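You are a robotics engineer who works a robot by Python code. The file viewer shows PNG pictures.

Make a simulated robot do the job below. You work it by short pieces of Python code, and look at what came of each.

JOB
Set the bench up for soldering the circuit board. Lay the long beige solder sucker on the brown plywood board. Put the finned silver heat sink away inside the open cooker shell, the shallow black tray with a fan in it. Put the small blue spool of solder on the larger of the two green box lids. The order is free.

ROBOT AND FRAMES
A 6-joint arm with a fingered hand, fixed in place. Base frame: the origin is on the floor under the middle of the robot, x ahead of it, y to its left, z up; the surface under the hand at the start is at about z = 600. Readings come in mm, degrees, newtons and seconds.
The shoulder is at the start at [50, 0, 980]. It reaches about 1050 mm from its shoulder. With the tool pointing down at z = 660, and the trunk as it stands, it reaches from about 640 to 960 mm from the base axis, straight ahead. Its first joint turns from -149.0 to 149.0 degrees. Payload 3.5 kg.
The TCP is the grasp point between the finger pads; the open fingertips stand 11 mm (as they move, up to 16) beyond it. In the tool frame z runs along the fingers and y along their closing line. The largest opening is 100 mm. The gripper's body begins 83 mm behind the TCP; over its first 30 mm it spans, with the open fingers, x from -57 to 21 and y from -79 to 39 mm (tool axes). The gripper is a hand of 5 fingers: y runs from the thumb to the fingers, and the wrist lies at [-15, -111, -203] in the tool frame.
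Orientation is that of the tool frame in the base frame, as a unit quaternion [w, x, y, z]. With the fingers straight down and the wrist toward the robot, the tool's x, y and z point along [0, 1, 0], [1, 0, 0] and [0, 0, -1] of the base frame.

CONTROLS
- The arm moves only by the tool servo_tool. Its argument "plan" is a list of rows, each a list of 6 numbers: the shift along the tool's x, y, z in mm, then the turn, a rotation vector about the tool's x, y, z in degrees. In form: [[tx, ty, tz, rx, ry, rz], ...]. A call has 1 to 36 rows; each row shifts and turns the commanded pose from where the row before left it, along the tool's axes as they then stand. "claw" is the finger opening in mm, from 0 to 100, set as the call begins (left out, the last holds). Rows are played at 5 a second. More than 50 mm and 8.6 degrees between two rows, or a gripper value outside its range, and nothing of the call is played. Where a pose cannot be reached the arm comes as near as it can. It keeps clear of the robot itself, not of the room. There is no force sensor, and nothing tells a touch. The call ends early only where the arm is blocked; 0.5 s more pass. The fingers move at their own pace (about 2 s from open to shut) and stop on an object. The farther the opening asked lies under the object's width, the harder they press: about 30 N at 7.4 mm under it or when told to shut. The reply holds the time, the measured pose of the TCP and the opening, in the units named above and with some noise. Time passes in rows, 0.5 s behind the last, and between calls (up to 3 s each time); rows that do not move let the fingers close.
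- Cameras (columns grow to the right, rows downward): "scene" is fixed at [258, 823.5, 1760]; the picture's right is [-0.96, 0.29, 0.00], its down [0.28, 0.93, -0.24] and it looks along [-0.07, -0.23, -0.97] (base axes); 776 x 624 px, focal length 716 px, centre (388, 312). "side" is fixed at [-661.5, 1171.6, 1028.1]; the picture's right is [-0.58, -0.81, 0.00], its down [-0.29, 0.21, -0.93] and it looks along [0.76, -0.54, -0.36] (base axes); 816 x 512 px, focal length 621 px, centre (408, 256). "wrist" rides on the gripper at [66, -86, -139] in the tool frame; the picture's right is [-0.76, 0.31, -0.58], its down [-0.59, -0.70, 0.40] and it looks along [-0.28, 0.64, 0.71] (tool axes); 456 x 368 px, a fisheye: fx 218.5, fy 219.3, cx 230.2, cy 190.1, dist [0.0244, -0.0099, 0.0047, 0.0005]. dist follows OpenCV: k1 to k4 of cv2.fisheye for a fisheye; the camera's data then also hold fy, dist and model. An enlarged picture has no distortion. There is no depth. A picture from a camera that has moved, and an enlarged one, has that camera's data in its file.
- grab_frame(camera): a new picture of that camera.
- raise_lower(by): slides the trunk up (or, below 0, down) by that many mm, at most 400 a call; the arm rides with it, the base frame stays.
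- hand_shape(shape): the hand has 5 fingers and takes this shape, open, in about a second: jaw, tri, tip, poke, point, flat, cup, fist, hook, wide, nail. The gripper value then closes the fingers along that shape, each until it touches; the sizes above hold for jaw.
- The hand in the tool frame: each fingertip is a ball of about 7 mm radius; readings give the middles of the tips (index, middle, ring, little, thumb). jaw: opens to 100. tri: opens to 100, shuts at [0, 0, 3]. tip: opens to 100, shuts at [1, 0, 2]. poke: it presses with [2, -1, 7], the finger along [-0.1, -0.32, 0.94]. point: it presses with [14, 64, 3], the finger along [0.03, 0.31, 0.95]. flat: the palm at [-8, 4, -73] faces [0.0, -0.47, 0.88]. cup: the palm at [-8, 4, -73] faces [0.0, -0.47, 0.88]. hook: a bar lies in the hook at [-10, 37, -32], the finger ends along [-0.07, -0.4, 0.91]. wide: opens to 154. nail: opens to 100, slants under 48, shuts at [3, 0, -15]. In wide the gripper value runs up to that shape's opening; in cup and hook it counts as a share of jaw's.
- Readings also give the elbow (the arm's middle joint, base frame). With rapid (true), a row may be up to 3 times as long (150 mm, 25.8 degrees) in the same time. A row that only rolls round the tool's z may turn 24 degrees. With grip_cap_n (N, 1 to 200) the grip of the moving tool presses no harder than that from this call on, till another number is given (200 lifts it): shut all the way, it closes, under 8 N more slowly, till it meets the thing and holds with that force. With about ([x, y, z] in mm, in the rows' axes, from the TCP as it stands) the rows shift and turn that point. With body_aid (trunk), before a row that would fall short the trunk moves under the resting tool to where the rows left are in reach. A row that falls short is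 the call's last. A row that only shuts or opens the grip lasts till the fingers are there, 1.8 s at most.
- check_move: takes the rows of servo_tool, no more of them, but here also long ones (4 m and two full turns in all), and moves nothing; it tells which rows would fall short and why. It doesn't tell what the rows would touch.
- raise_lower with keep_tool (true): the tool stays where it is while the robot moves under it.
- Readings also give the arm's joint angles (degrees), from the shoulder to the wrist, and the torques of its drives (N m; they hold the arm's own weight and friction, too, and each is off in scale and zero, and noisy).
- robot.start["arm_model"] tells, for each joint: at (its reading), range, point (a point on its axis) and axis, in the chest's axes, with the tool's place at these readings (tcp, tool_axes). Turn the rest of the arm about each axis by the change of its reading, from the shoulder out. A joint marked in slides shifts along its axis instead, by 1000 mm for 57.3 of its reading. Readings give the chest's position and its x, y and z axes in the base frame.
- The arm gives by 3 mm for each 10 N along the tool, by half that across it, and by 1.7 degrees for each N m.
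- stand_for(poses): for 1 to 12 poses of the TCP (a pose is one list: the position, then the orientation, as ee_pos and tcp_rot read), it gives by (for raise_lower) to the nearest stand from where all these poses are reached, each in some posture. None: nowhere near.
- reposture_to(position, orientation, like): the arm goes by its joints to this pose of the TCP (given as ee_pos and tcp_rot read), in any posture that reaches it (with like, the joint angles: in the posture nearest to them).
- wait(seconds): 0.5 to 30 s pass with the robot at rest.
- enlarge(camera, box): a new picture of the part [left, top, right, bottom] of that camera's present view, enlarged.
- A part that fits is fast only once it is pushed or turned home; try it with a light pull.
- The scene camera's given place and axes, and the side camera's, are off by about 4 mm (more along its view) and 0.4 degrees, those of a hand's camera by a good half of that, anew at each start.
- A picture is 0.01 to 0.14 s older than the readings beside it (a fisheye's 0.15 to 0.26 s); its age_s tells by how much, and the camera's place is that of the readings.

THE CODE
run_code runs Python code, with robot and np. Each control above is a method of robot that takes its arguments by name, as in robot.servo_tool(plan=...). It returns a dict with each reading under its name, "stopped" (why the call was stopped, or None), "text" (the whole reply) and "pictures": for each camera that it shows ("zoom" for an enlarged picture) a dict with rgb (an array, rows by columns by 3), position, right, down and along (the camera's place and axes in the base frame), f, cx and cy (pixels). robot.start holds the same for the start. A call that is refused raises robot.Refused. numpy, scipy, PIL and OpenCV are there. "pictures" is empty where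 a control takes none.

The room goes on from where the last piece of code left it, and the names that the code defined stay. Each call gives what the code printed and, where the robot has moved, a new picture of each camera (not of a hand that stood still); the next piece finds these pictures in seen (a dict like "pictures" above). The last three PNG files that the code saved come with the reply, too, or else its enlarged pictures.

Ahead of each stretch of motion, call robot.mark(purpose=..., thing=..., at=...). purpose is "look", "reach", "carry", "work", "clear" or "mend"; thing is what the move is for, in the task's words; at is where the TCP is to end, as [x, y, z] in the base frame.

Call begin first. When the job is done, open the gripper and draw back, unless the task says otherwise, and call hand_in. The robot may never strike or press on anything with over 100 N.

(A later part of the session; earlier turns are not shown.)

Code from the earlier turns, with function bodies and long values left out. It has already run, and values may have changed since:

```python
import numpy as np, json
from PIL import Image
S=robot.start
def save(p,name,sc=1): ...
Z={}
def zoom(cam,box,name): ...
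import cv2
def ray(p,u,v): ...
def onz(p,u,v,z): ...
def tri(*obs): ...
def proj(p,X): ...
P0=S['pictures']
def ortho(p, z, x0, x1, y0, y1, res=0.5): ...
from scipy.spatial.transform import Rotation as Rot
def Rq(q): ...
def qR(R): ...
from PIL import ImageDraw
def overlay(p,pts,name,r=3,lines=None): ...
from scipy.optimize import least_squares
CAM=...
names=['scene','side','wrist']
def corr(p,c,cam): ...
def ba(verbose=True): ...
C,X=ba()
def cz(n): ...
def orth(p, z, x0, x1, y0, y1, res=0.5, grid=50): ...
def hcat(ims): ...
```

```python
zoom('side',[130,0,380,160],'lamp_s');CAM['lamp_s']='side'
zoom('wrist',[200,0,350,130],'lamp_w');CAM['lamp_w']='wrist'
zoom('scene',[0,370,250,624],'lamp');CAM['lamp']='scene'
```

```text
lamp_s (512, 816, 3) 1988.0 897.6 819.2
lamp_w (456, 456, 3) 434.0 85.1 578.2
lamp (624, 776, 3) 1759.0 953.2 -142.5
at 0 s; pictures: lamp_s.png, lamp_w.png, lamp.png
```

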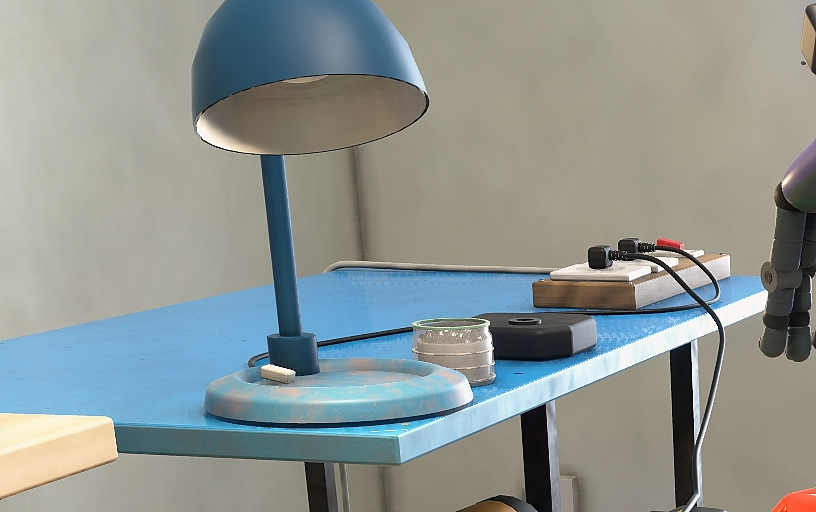

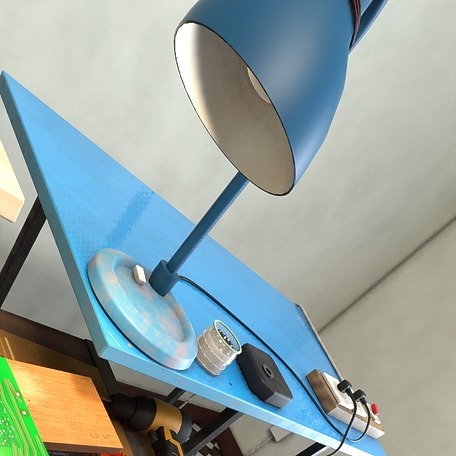

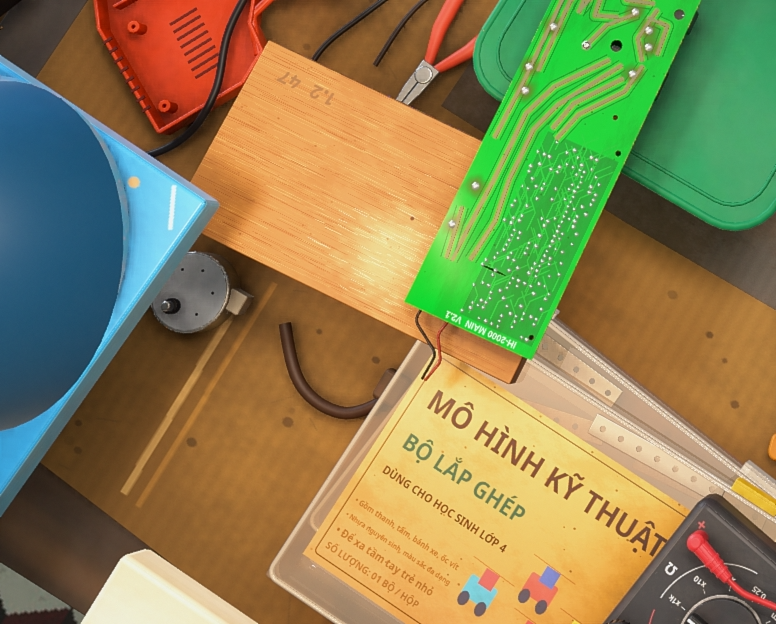

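```python
def T(*o): return tri(*[(cz(n),u,v) for n,u,v in o])
print('shade rim centre',T(('lamp_s',311,114),('lamp_w',234,108)))
print('blue corner top',T(('lamp_s',400,434),('lamp_w',108,347),('lamp',210,202)))
print('blue corner bottom',T(('lamp_s',400,463),('lamp_w',99,356)))
for uv in [(0,57),(210,202),(0,482)]:print(onz(cz('lamp'),*uv,783).round())
for uv in [(125,240),(100,350),(50,85),(0,430)]:print('shade',onz(cz('lamp'),*uv,1020).round())
print('lamp base',T(('lamp_s',338,392),('lamp_w',142,308)))
print('counter corner',T(('lamp_s',112,418),('lamp',147,553)))
print('knob end',T(('su',607,573),('su_s',113,441)))
print('knob start',T(('su',568,524),('su_s',189,396)))
print('button',T(('su',418,327),('su_s',418,196)))
print('barrel front',T(('su',223,91),('su_s',645,78),('su_w',229,100)))
print('block corners',T(('su',460,341),('su_s',432,236)),T(('su',428,369),('su_s',367,236)))
zoom('scene',[480,455,550,520],'col');CAM['col']='scene'
zoom('side',[245,290,315,335],'col_s');CAM['col_s']='side'
zoom('scene',[535,525,605,590],'kn');CAM['kn']='scene'
```

```text
shade rim centre (array([642.5, 689. , 987.1]), [1.1, 1.1])
blue corner top (array([637.2, 651.3, 778.3]), [2.0, 2.3, 1.6])
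blue corner bottom (array([637.3, 652.4, 760.4]), [0.2, 0.2])
[734. 541. 783.]
[636. 654. 783.]
[769. 765. 783.]
shade [ 581.  700. 1020.]
shade [ 599.  740. 1020.]
shade [ 600.  627. 1020.]
shade [ 642.  759. 1020.]
lamp base (array([758.3, 646.2, 791.6]), [0.8, 0.8])
counter corner (array([693.6, 822.6, 800.1]), [0.6, 0.6])
knob end (array([  17.8, 1014.1,  618.9]), [0.5, 0.5])
knob start (array([ 28.9, 983.9, 621.4]), [1.0, 1.0])
button (array([ 76.4, 866.8, 653. ]), [0.4, 0.4])
barrel front (array([135.6, 723.5, 652.7]), [1.3, 0.4, 1.4])
block corners (array([ 54.9, 875.9, 645.3]), [4.8, 4.8]) (array([ 76.7, 889.6, 641.1]), [0.4, 0.4])
col (624, 776, 3) 6873.7 -831.2 -1372.8
col_s (512, 816, 3) 7068.6 1864.4 -386.8
kn (624, 776, 3) 6873.7 -1359.2 -2044.8
at 0 s; pictures: col.png, col_s.png, kn.png
```

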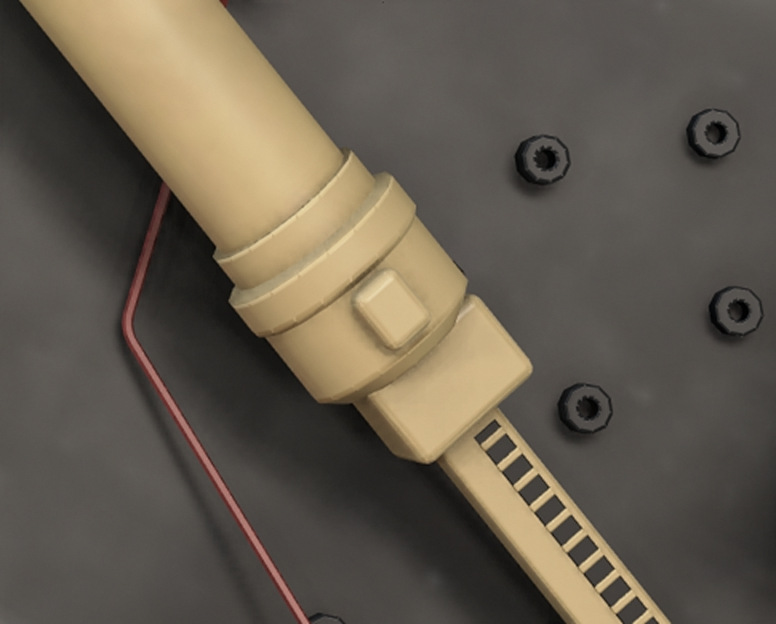

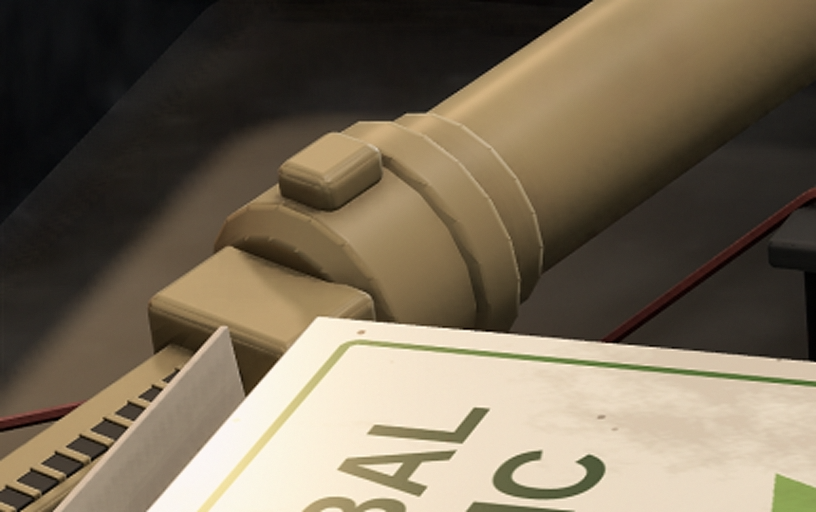

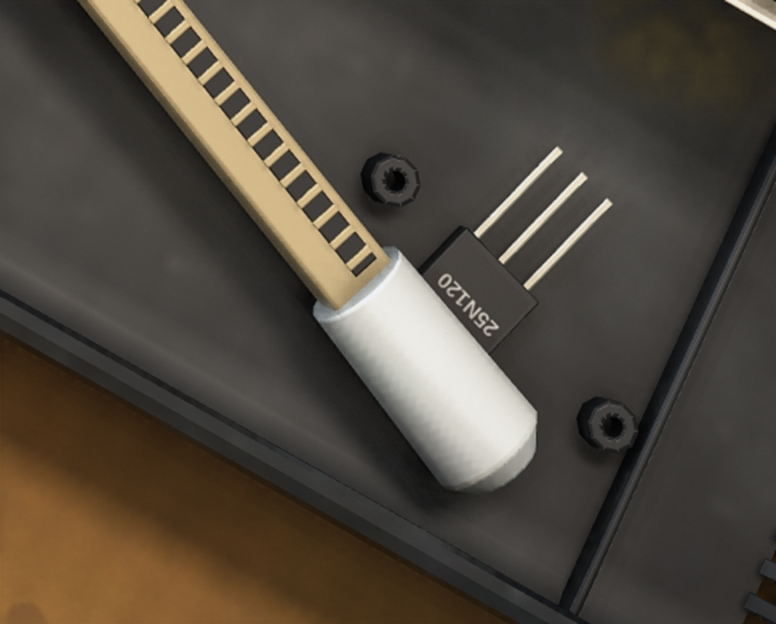

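```python
orth(cz('scene'),612,-200,260,600,1100,0.5).save('o1.png')
hcat([orth(cz('scene'),612,50,370,460,800,0.5),orth(cz('wrist'),612,50,370,460,800,0.5)]).save('o2.png')
zoom('side',[0,100,240,260],'cn_s');CAM['cn_s']='side'
for n,uv in [('lamp',(147,550)),('lamp',(215,622)),('lamp',(83,622)),('w1',(456,303)),('w1',(0,22)),('w1',(200,150))]:print(n,uv,onz(cz(n),*uv,800).round())
```

```text
cn_s (512, 816, 3) 1988.0 1305.6 499.2
lamp (147, 550) [693. 821. 800.]
lamp (215, 622) [666. 864. 800.]
lamp (83, 622) [730. 845. 800.]
w1 (456, 303) [630. 825. 800.]
w1 (0, 22) [ 383. 1148.  800.]
w1 (200, 150) [ 439. 1059.  800.]
at 0 s; pictures: o1.png, o2.png, cn_s.png
```

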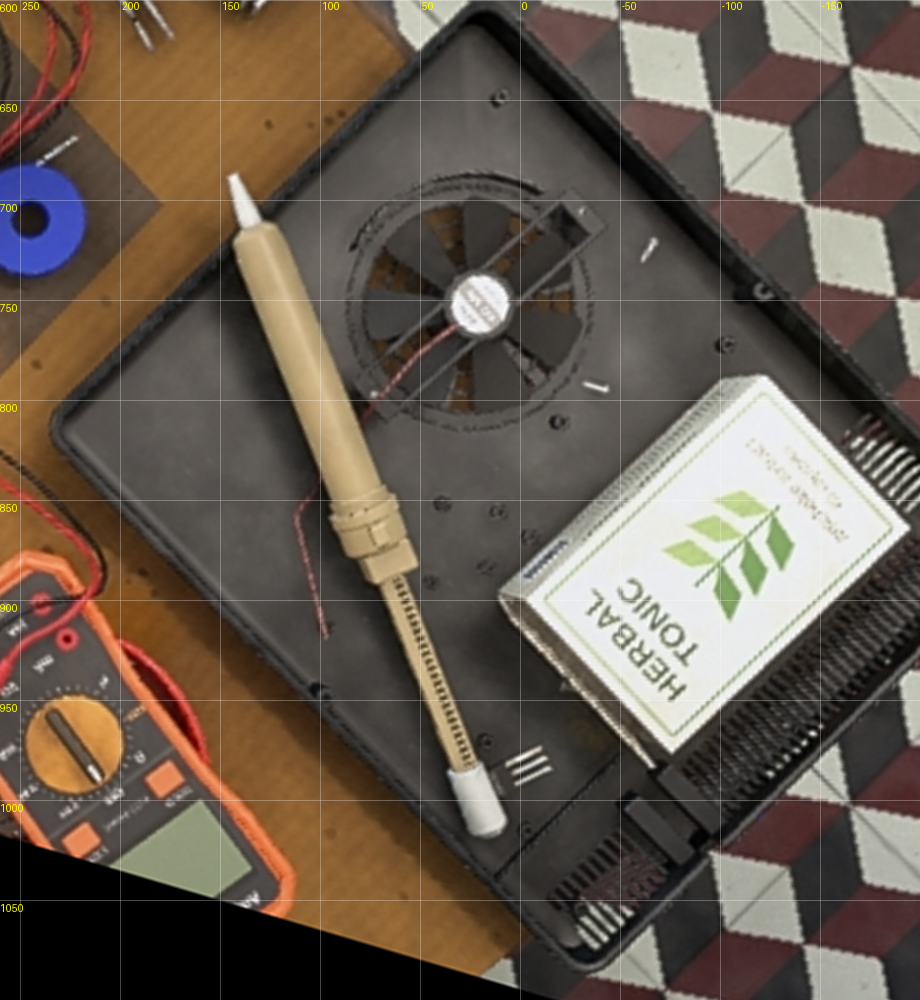

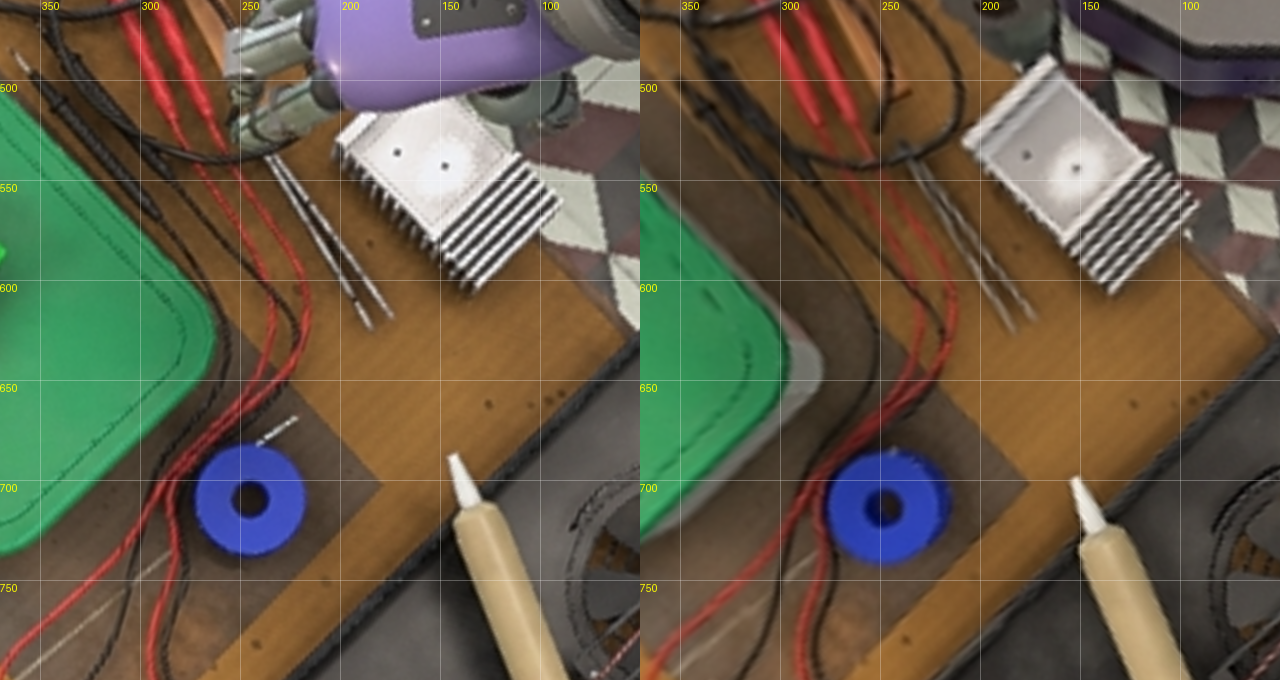

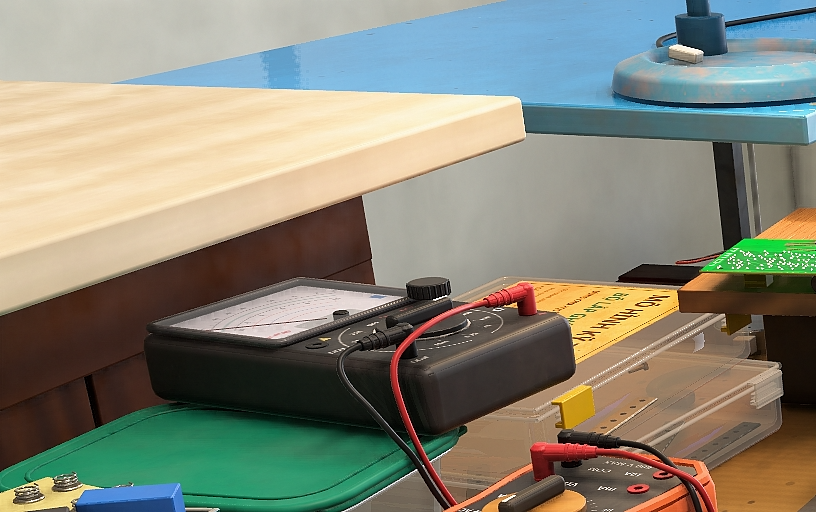

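```python
print('wire end',T(('su',402,437),('su_s',284,279),('su_w',6,47)))
print('wire kink',T(('su',338,331),('su_w',103,70)))
print('wire top',T(('su',396,155),('su_s',556,205)))
print('post',T(('su',420,493),('su_s',215,257)))
print('post2',T(('su',577,490),('su_s',233,423)))
print('block',T(('col',530,368),('col_s',236,246)),T(('col',430,462),('col_s',150,303)))
print('button',T(('col',392,308),('col_s',331,158)))
Nn=X['nozzle'];Kn=T(('su',607,573),('su_s',113,441))[0]
d=(Kn-Nn)/np.linalg.norm(Kn-Nn);print(d,np.linalg.norm(Kn-Nn))
side=np.cross([0,0,1],d);side/=np.linalg.norm(side)
# strip picture along sucker
ss=np.arange(-10,360,0.33);ww=np.arange(-40,40,0.33)
SS,WW=np.meshgrid(ss,ww);G=Nn+SS[...,None]*d+WW[...,None]*side
def strip(p,G):
    uv=proj(p,G.reshape(-1,3)).reshape(*G.shape[:2],2).astype(np.float32)
    im=Image.fromarray(cv2.remap(p['rgb'].astype(np.uint8),uv[...,0],uv[...,1],cv2.INTER_CUBIC));dr=ImageDraw.Draw(im,'RGBA')
    for s in range(0,351,25):dr.line([((s+10)/.33,0),((s+10)/.33,im.height)],fill=(255,255,255,70));dr.text(((s+10)/.33,0),str(s))
    for w in (-13,0,13):dr.line([(0,(w+40)/.33),(im.width,(w+40)/.33)],fill=(255,0,255,90))
    return np.array(im)
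up=np.cross(d,side)
Image.fromarray(np.vstack([strip(cz('su'),G),strip(cz('su_s'),Nn+SS[...,None]*d-WW[...,None]*up),strip(cz('su_w'),G)])).save('o1.png')
AM=S['arm_model']
def fk(q,chest=(-0.4,1.2,979.0)):
    R=np.eye(3);t=np.zeros(3);pts=[]
    for i in range(7):
        a=np.array(AM['axis'][i]);p=np.array(AM['point'][i]);dq=q[i]-AM['at'][i]
        pts.append(R@p+t+chest)
        if not a.any():continue
        if AM['slides'][i]: t=t+R@a*dq*1000/57.3
        else:
            Ri=Rot.from_rotvec(a/np.linalg.norm(a)*np.radians(dq)).as_matrix();t=t+R@(p-Ri@p);R=R@Ri
    return R@np.array(AM['tcp'])+t+chest,R@np.array(AM['tool_axes']).T,np.array(pts)
def ik(p,R,q0=None,chest=(-0.4,1.2,979.0)):
    q0=np.array(AM['at'] if q0 is None else q0,float);idx=[0,1,3,4,5,6]
    def f(x):
        q=q0.copy();q[idx]=x;pp,RR,_=fk(q,chest);return np.r_[pp-p,Rot.from_matrix(RR@R.T).as_rotvec()*200]
    s=least_squares(f,q0[idx]);q=q0.copy();q[idx]=s.x;return q.round(1)
def Rdown(yaw_y):  # tool y heading, fingers straight down
    a=np.radians(yaw_y);y=np.array([np.cos(a),np.sin(a),0]);z=np.array([0,0,-1.]);return np.stack([np.cross(y,z),y,z],1)
def rot(ax,deg):return Rot.from_rotvec(np.array(ax,float)/np.linalg.norm(ax)*np.radians(deg)).as_matrix()
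print('grasp',ik(Nn+145*d,Rdown(22)))
for t in (0,6,9):print('place',t,ik(np.array([575,645,722.]),Rdown(-16)@rot([0,1,0],t)),(Rdown(-16)@rot([0,1,0],t))[:,0].round(2),ik(np.array([575,645,722.]),Rdown(-16)@rot([0,1,0],-t)))
print('spool',[ik(np.array([245,711,614.]),Rdown(y)) for y in (30,45,60,75)])
print('sink',ik(np.array([147,553,625.]),Rdown(45)))
print('tray',ik(np.array([150,810,628.]),Rdown(45)),ik(np.array([150,810,628.]),Rdown(135)),ik(np.array([150,810,628.]),Rdown(-45)))
```

```text
wire end (array([ 97.6, 919. , 620.7]), [0.2, 0.6, 0.8])
wire kink (array([111.4, 858.6, 606.6]), [0.5, 0.5])
wire top (array([ 62.2, 793.6, 637. ]), [15.0, 15.0])
post (array([100.2, 946.2, 638.4]), [0.3, 0.3])
post2 (array([ 16.8, 971.5, 611.4]), [0.1, 0.1])
block (array([ 59.5, 883.3, 653.8]), [2.3, 2.3]) (array([ 76.2, 890.7, 641.3]), [0.1, 0.1])
button (array([ 76.3, 866.3, 653.7]), [0.1, 0.1])
[-0.3732527   0.92188316 -0.10398976] 347.42631153795435
grasp [-94.   79.9   0.   17.6 -37.2 -71.2  81.6]
place 0 [-58.   85.9   0.   17.3 -36.5 -77.2  79.5] [0.28 0.96 0.  ] [-58.   85.9   0.   17.3 -36.5 -77.2  79.5]
place 6 [-57.5  85.6   0.   16.2 -35.7 -72.   82.7] [0.27 0.96 0.1 ] [-58.4  86.1   0.   18.5 -37.5 -82.3  76.3]
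place 9 [-57.3  85.4   0.   15.6 -35.4 -69.3  84.4] [0.27 0.95 0.16] [-58.6  86.1   0.   19.1 -38.1 -84.7  74.7]
spool [array([-80.6,  75.9,   0. ,  11. , -34.3, -55.7,  65.2]), array([-78.5,  75.6,   0. ,  10.1, -27.1, -46.8,  47.1]), array([-75.9,  75.4,   0. ,   9.6, -14.8, -40.5,  24.2]), array([-73.2,  75.4,   0. ,   9.6,   1.6, -38.5,  -2.7])]
sink [-86.4  71.9   0.    0.5 -32.8 -47.5  58.7]
tray [-87.5  78.3   0.   14.7 -30.4 -53.4  55.4] [-75.7  78.9   0.   17.2  35.4 -63.  -71.3] [ -89.3   80.3    0.    23.6  -26.7 -106.3  132.7]
at 0 s; pictures: o1.png
```

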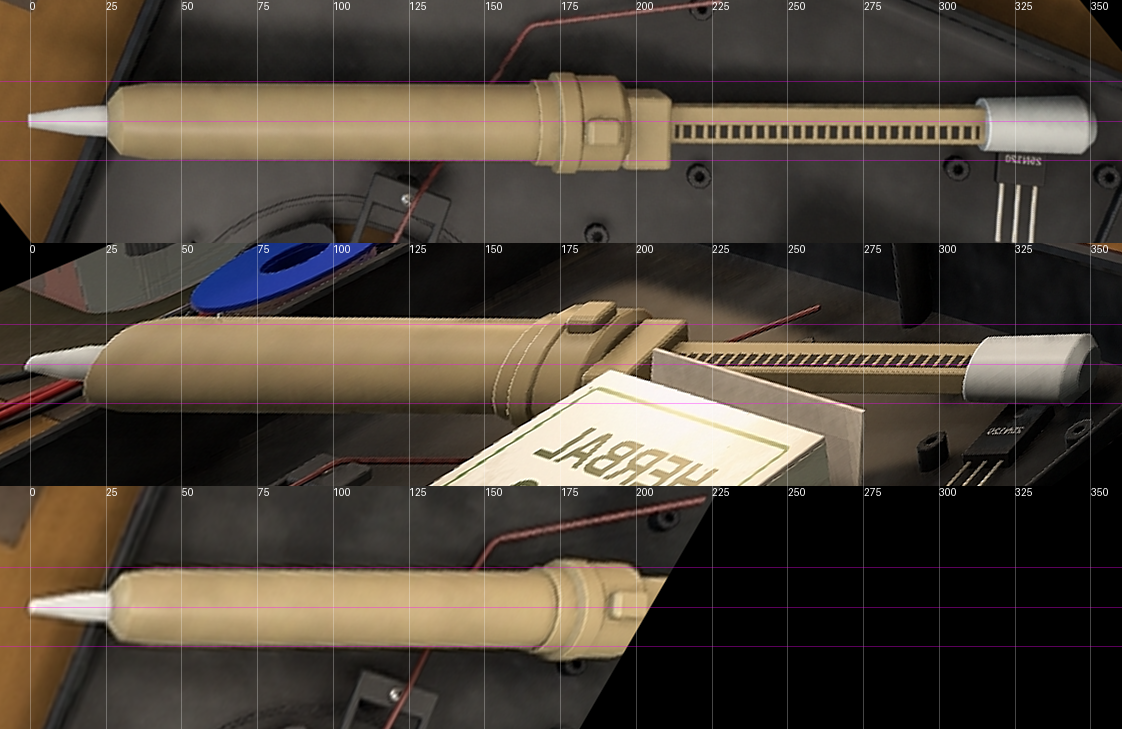

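```python
from scipy.interpolate import PchipInterpolator
CMD=[np.array(S['ee_pos'],float),Rq(S['tcp_rot'])]
def path(wps,step=42,astep=7,ease=2.0,end_ease=None):
    P=np.array([CMD[0]]+[np.array(w[0],float) for w in wps]);Rs=[CMD[1]]+[w[1] for w in wps]
    V=np.array([Rot.from_matrix(R@CMD[1].T).as_rotvec() for R in Rs])
    seg=np.maximum(np.linalg.norm(np.diff(P,axis=0),axis=1)/step,np.degrees(np.linalg.norm(np.diff(V,axis=0),axis=1))/astep)+1e-6
    t=np.r_[0,np.cumsum(seg)];f=PchipInterpolator(t,np.c_[P,V]);tt=np.linspace(0,t[-1],600);Y=f(tt)
    c=np.r_[0,np.cumsum(np.maximum(np.linalg.norm(np.diff(Y[:,:3],axis=0),axis=1)/step,np.degrees(np.linalg.norm(np.diff(Y[:,3:],axis=0),axis=1))/astep))]
    L=c[-1];e2=ease if end_ease is None else end_ease
    for n in range(1,80):
        k=np.arange(n)+.5;v=np.minimum(1,np.minimum(k/ease,(n-k)/e2))
        if v.sum()>=L:break
    s=np.cumsum(v)/v.sum()*L;Y=f(np.interp(s,c,tt))
    return [(y[:3],Rot.from_rotvec(y[3:]).as_matrix()@CMD[1]) for y in Y]
def rows_of(poses):
    p,R=CMD;rows=[]
    for p2,R2 in poses:
        rows.append([float(x) for x in np.r_[R.T@(p2-p),np.degrees(Rot.from_matrix(R.T@R2).as_rotvec())]]);p,R=p2,R2
    return rows
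LAST=[None]
def report(r):
    LAST[0]=r;R=Rq(r['tcp_rot'])
    print('stopped',r['stopped'],'pos',r['ee_pos'],'err',(np.array(r['ee_pos'])-CMD[0]).round(1),np.degrees(Rot.from_matrix(R@CMD[1].T).as_rotvec()).round(1),'w',r['gripper_width'])
    print('tips',r['fingertips']);print('q',r['joint angles'],'tq',r['joint torques'],'chest',r['chest position'])
def go(poses,**kw):
    r=robot.servo_tool(plan=rows_of(poses),**kw);CMD[0],CMD[1]=poses[-1];report(r);return r
def chk(poses):print(len(poses),robot.check_move(plan=rows_of(poses))['text'])
G1=Nn+149*d;G1=G1+np.array([0,0,1.5]);R1=Rdown(np.degrees(np.arctan2(d[1],d[0]))-90)
print(G1)
ps=path([(G1+[12,-40,130],R1),(G1+[0,0,50],R1)],end_ease=3)
chk(ps+[(G1,R1)])
robot.mark(purpose='reach',thing='solder sucker',at=[float(x) for x in G1])
report(robot.hand_shape(shape='tri'))
r=go(ps,claw=52)
```

```text
[ 91.86315601 831.17412565 641.03430462]
12 every row is in reach
fingertips at the last pose, as now bent (base frame): [[140.0, 857.0, 643.0], [148.0, 842.0, 639.0], [155.0, 826.0, 643.0], [156.0, 811.0, 663.0], [37.0, 809.0, 639.0]]
stopped None pos [194.3, 588.7, 878.8] err [ 0.2 -0.4  0.2] [ 0.1 -0.1  0. ] w 99.8
tips [[8.8, 54.9, 0.1], [-9.4, 57.4, 3.9], [-23.8, -14.5, -35.7], [-34.8, -13.2, -41.6], [0.2, -58.3, 2.6]]
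q [-86.8, 100.2, 0.0, 5.9, -37.2, -96.3, 81.3] tq [2.41, 15.0, 0.98, 5.1, -1.06, 0.15, 0.16] chest [-0.5, 1.2, 979.0]
stopped None pos [93.4, 831.2, 692.9] err [1.5 0.  1.9] [ 0.  -0.2  0.2] w 53.2
tips [[9.2, 32.0, 4.1], [-9.0, 32.5, 4.1], [-22.8, -16.9, -40.7], [-33.5, -14.9, -49.1], [-0.6, -33.8, 3.3]]
q [-94.0, 84.0, 0.0, 17.2, -36.7, -74.2, 79.0] tq [2.27, 20.13, 0.68, -2.37, -1.02, 0.19, 0.22] chest [-0.6, 1.7, 979.0]
at 4 s; pictures: scene, wrist, side
```

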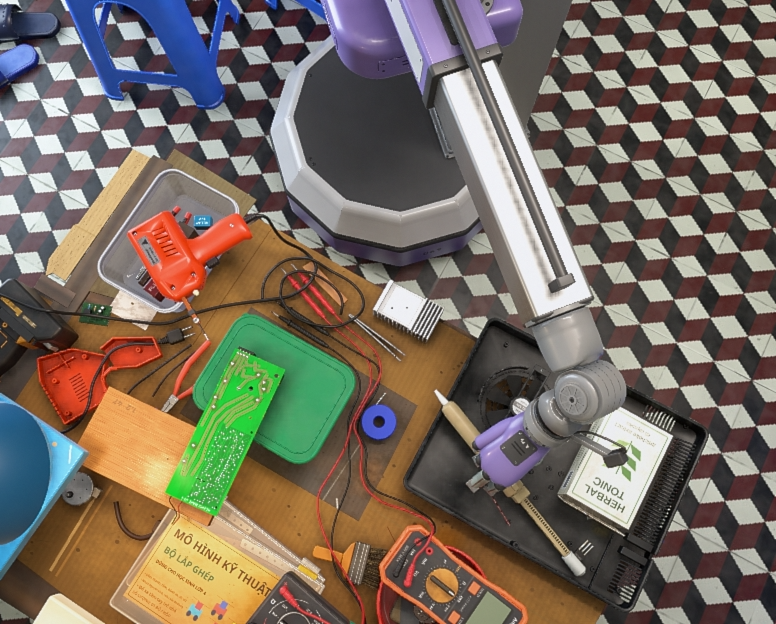

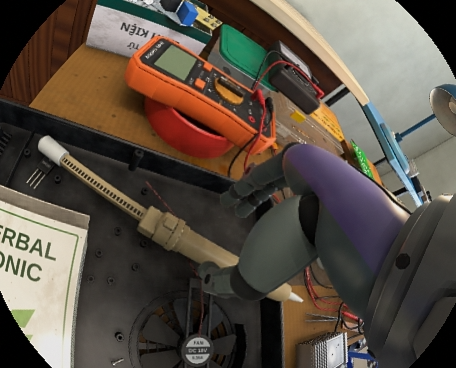

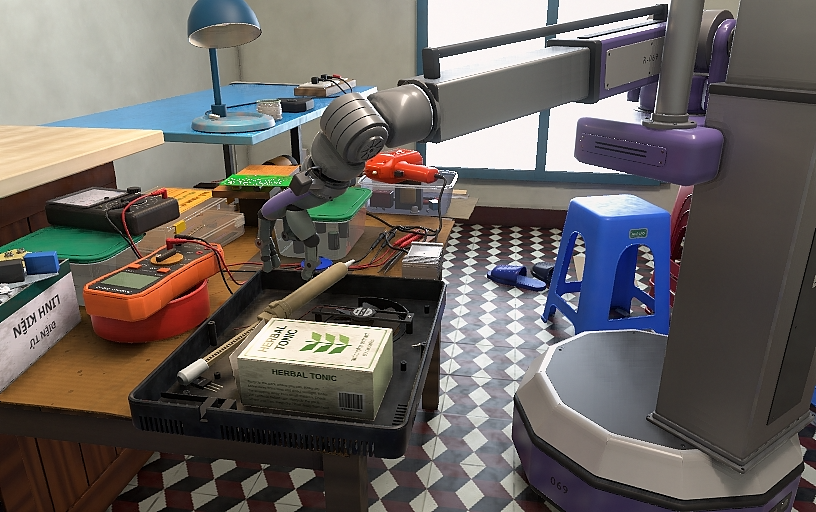

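```python
def zc(cam,box,name):
    z=zoom(cam,box,name);CAM[name]=cam;return z
def tipsW(r=None):
    r=r or LAST[0];return np.array(r['ee_pos'])+np.array(r['fingertips'])@Rq(r['tcp_rot']).T
zc('wrist',[120,170,310,320],'g1w');zc('side',[230,190,390,330],'g1s');zc('wrist',[20,110,180,260],'g1w2')
tp=tipsW()
overlay(cz('g1w'),[Nn,Nn+149*d,X['scr'],X['fan'],[76.3,866.3,653.7],*tp],'g1w.png',lines=[[Nn,Kn]])
overlay(cz('g1s'),[Nn,Nn+149*d,*tp],'g1s.png',lines=[[Nn,Kn]])
overlay(cz('g1w2'),[Kn,[76.3,866.3,653.7],[97.6,919,620.7],[100.2,946.2,638.4],[16.8,971.5,611.4]],'g1w2.png',lines=[[Nn,Kn]])
```

```text
g1w (456, 456, 3) 430.4 269.7 90.8
g1s (512, 816, 3) 2272.0 766.4 241.4
g1w2 (456, 456, 3) 364.6 541.0 242.4
at 4 s; pictures: g1w.png, g1s.png, g1w2.png
```

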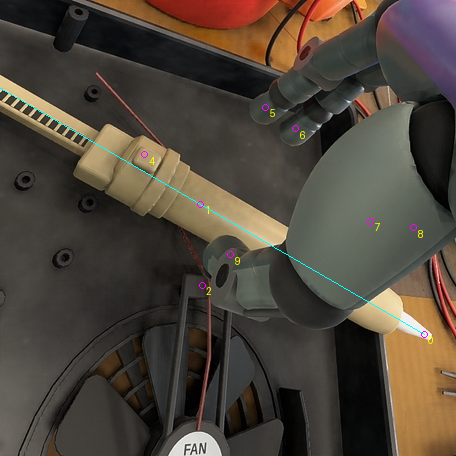

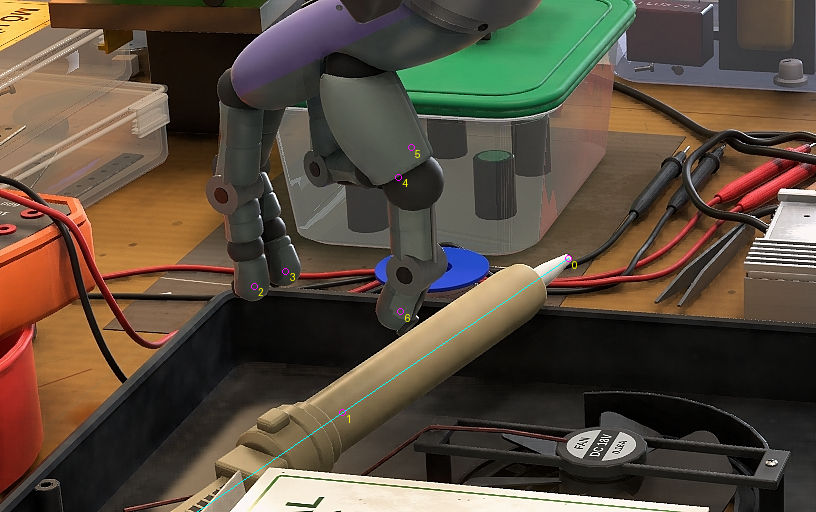

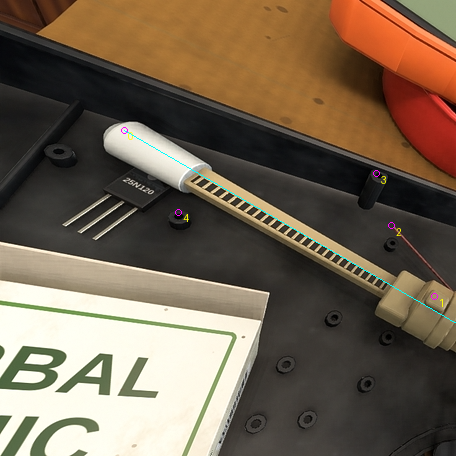

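```python
G1c=G1+np.array([-1.0,0,-0.3])
r=go(path([(G1c,R1)],step=20,ease=1,end_ease=2.5))
r=go([(G1c,R1)],claw=0,grip_cap_n=18)
zc('wrist',[120,130,310,280],'g2w');zc('side',[230,230,390,350],'g2s')
tp=tipsW()
overlay(cz('g2w'),[Nn,Nn+149*d,[76.3,866.3,653.7],*tp],'g2w.png',lines=[[Nn,Kn]])
overlay(cz('g2s'),[Nn,Nn+149*d,*tp],'g2s.png',lines=[[Nn,Kn]])
```

```text
stopped None pos [89.2, 832.4, 642.6] err [-1.7  1.2  1.9] [ 0.  -0.2  0.2] w 53.2
tips [[9.2, 32.0, 4.1], [-9.0, 32.5, 4.1], [-22.8, -16.9, -40.7], [-33.5, -14.9, -49.1], [-0.6, -33.8, 3.3]]
q [-94.3, 80.3, 0.0, 17.5, -37.4, -71.4, 81.5] tq [2.43, 20.95, 0.99, -5.28, -1.04, 0.19, 0.19] chest [-0.7, 1.7, 979.0]
stopped None pos [89.1, 830.9, 643.6] err [-1.8 -0.3  2.9] [ 0.  -0.2  0.2] w 15.3
tips [[9.3, 11.7, 3.1], [-9.0, 12.6, 3.8], [-22.3, -18.3, -43.4], [-33.2, -16.9, -51.3], [-0.7, -18.7, 2.0]]
q [-94.3, 80.4, 0.0, 17.5, -37.4, -71.5, 81.5] tq [2.39, 18.75, 1.06, -3.92, -0.75, 0.13, 0.13] chest [-0.7, 1.5, 979.0]
g2w (456, 456, 3) 462.2 269.1 189.0
g2s (512, 816, 3) 2650.7 826.1 110.9
at 8 s; pictures: scene, wrist, side, g2w.png, g2s.png
```

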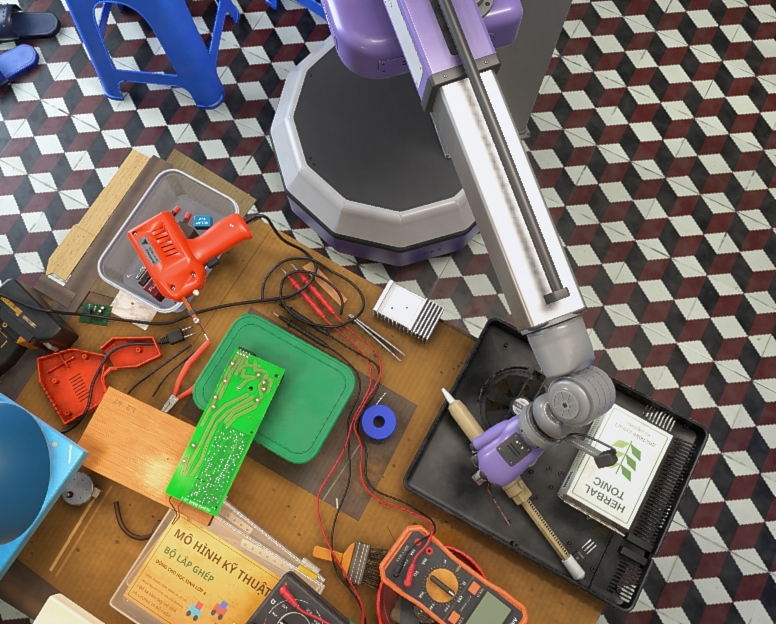

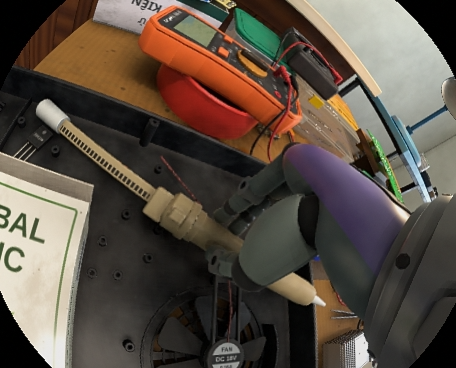

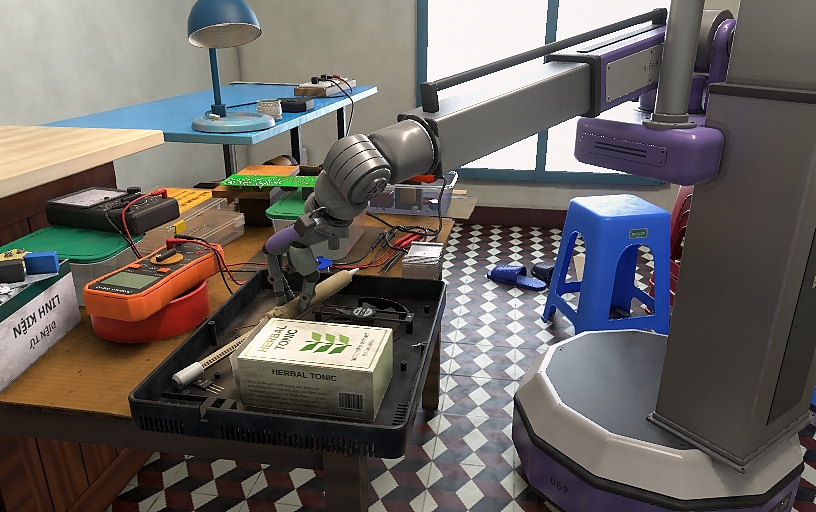

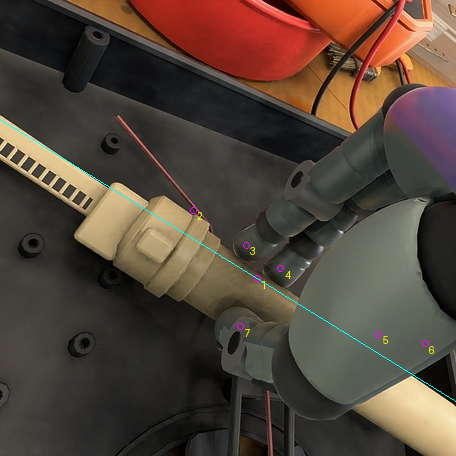

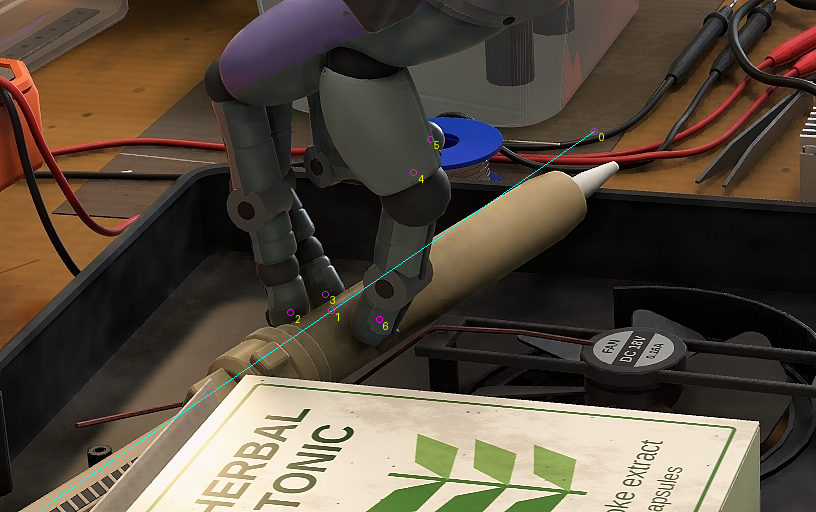

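```python
zc('scene',[420,370,500,450],'n1');zc('side',[310,250,390,305],'n1s');zc('wrist',[260,250,350,340],'n1w')
```

```text
n1 (624, 776, 3) 5584.9 -173.6 -452.4
n1s (512, 816, 3) 5783.4 947.9 55.9
n1w (456, 456, 3) 722.5 -87.4 -203.5
at 8 s; pictures: n1.png, n1s.png, n1w.png
```

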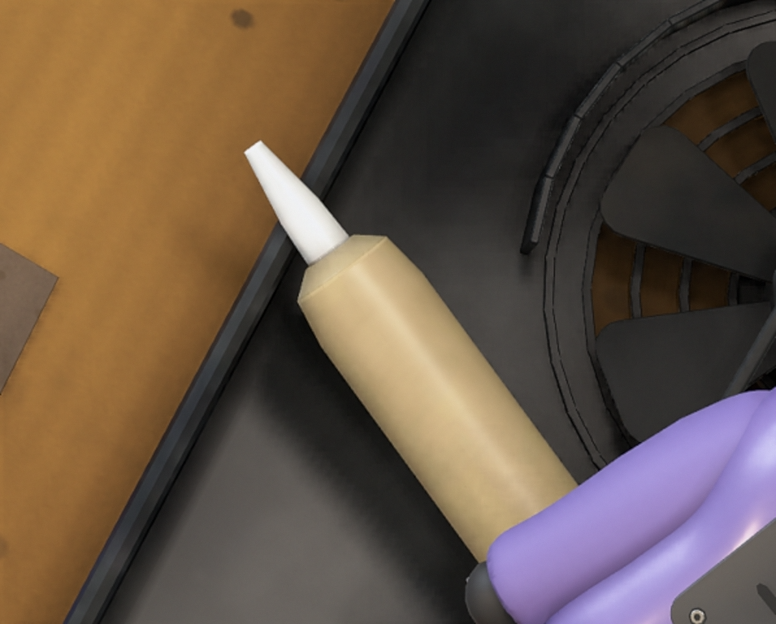

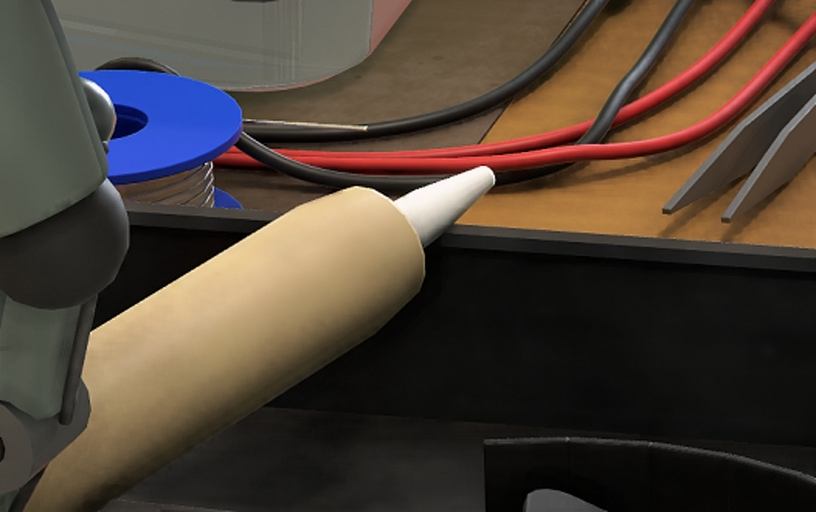

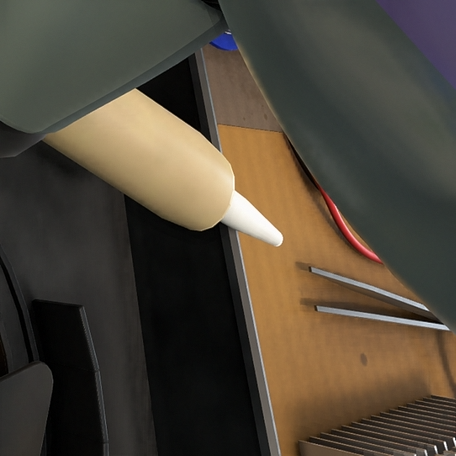

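```python
zc('scene',[400,375,610,590],'k1');zc('side',[160,275,340,400],'k1s');zc('wrist',[170,180,270,290],'k1w')
```

```text
k1 (624, 776, 3) 2078.1 48.4 -182.8
k1s (512, 816, 3) 2544.7 1055.2 -77.8
k1w (456, 456, 3) 832.4 271.7 39.1
at 8 s; pictures: k1.png, k1s.png, k1w.png
```

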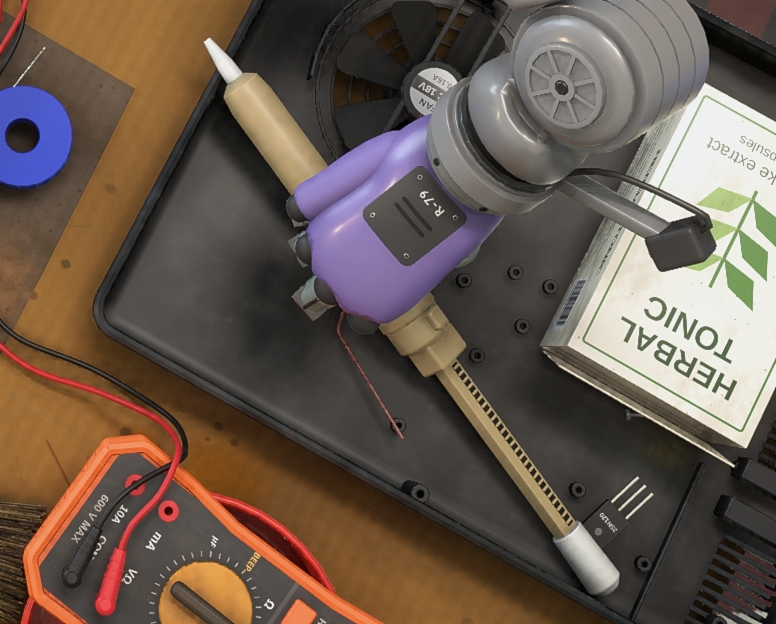

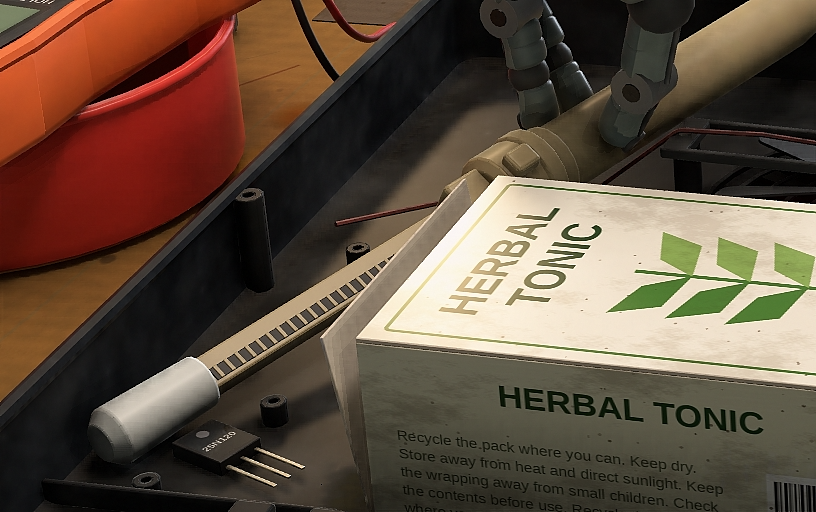

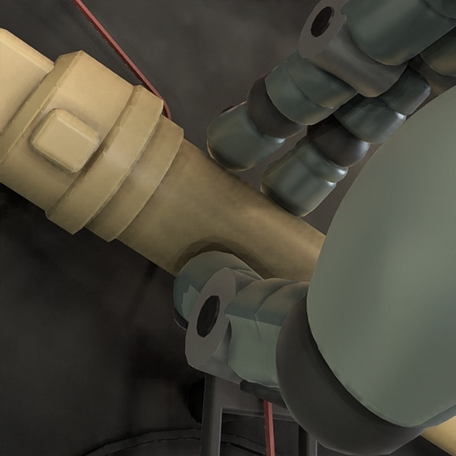

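```python
N2=T(('n1',253,147),('n1s',489,174),('n1w',279,239));print(N2)
K2=T(('k1',605,585),('k1s',103,440));print(K2)
print('button',T(('k1s',524,157),('k1w',63,138)))
N2=N2[0];K2=K2[0];d2=(K2-N2)/np.linalg.norm(K2-N2);print(d2,np.linalg.norm(K2-N2))
r=LAST[0];Rm=Rq(r['tcp_rot']);pm=np.array(r['ee_pos'])
for s in (0,140,149,158,347):print(s,(N2+s*d2).round(1),(Rm.T@(N2+s*d2-pm)).round(1))
for t in tipsW():
    e=t-N2;e=e-(e@d2)*d2;print(e.round(1),np.linalg.norm(e).round(1))
r=robot.grab_frame(camera='wrist');print(r['text'])
```

```text
(array([134.7, 692.6, 645.6]), [0.7, 0.5, 0.9])
(array([  19.9, 1020.1,  614.6]), [0.5, 0.5])
button (array([ 62.3, 865.2, 644.4]), [0.5, 0.5])
[-0.32948768  0.93995832 -0.08897315] 348.4197038056258
0 [134.7 692.6 645.6] [-145.3  -10.2   -1.9]
140 [ 88.6 824.2 633.1] [-6.  -3.1 10.5]
149 [ 85.6 832.7 632.3] [ 3.  -2.6 11.2]
158 [ 82.6 841.1 631.5] [11.9 -2.1 12. ]
347 [  20.4 1018.8  614.7] [199.9   7.5  28.8]
[12.9  5.3  8.7] 16.5
[14.7  5.8  6.4] 17.1
[-15.2  -0.4  51.9] 54.1
[-13.6   0.8  58.8] 60.3
[-15.3  -4.5   8.7] 18.2
taken
at 8 s; pictures: none, as the robot has not moved
```

```python
G2=N2+147*d2+np.array([0,0,0.5]);R2=Rdown(np.degrees(np.arctan2(d2[1],d2[0]))-90)
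G2c=G2-np.array([-1.5,0.5,1.9])
robot.mark(purpose='mend',thing='solder sucker',at=[float(x) for x in G2])
p0,R0=CMD
r=go([(p0,R0),(p0,R0),(p0*.7+G2c*.3,Rdown(21)),(p0*.3+G2c*.7,R2),(G2c,R2)],claw=42)
zc('scene',[400,375,610,590],'k1');zc('side',[230,230,390,350],'g2s');zc('wrist',[120,130,350,330],'g2w')
tp=tipsW()
overlay(cz('k1'),[N2,K2],'k1.png',lines=[[N2,K2]])
overlay(cz('g2w'),[N2,N2+147*d2,*tp],'g2w.png',lines=[[N2,K2]])
overlay(cz('g2s'),[N2,N2+147*d2,*tp],'g2s.png',lines=[[N2,K2]])
print(G2)
```

```text
stopped None pos [86.7, 830.3, 631.0] err [-1.1  0.  -0.1] [-0.2 -0.4  0.1] w 42.1
tips [[9.1, 28.8, 4.1], [-8.7, 28.3, 4.3], [-24.3, -17.1, -40.4], [-32.8, -15.9, -49.4], [1.0, -28.7, 2.5]]
q [-94.7, 79.7, 0.0, 18.0, -37.8, -73.1, 84.6] tq [2.17, 20.36, 0.84, -4.58, -1.02, 0.06, 0.13] chest [-0.7, 1.7, 979.0]
k1 (624, 776, 3) 2078.1 48.4 -182.8
g2s (512, 816, 3) 2650.7 826.1 110.9
g2w (456, 456, 3) 336.7 216.0 140.7
[ 86.26531099 830.77387327 633.02094635]
at 10 s; pictures: scene, wrist, side, k1.png, g2w.png, g2s.png
```

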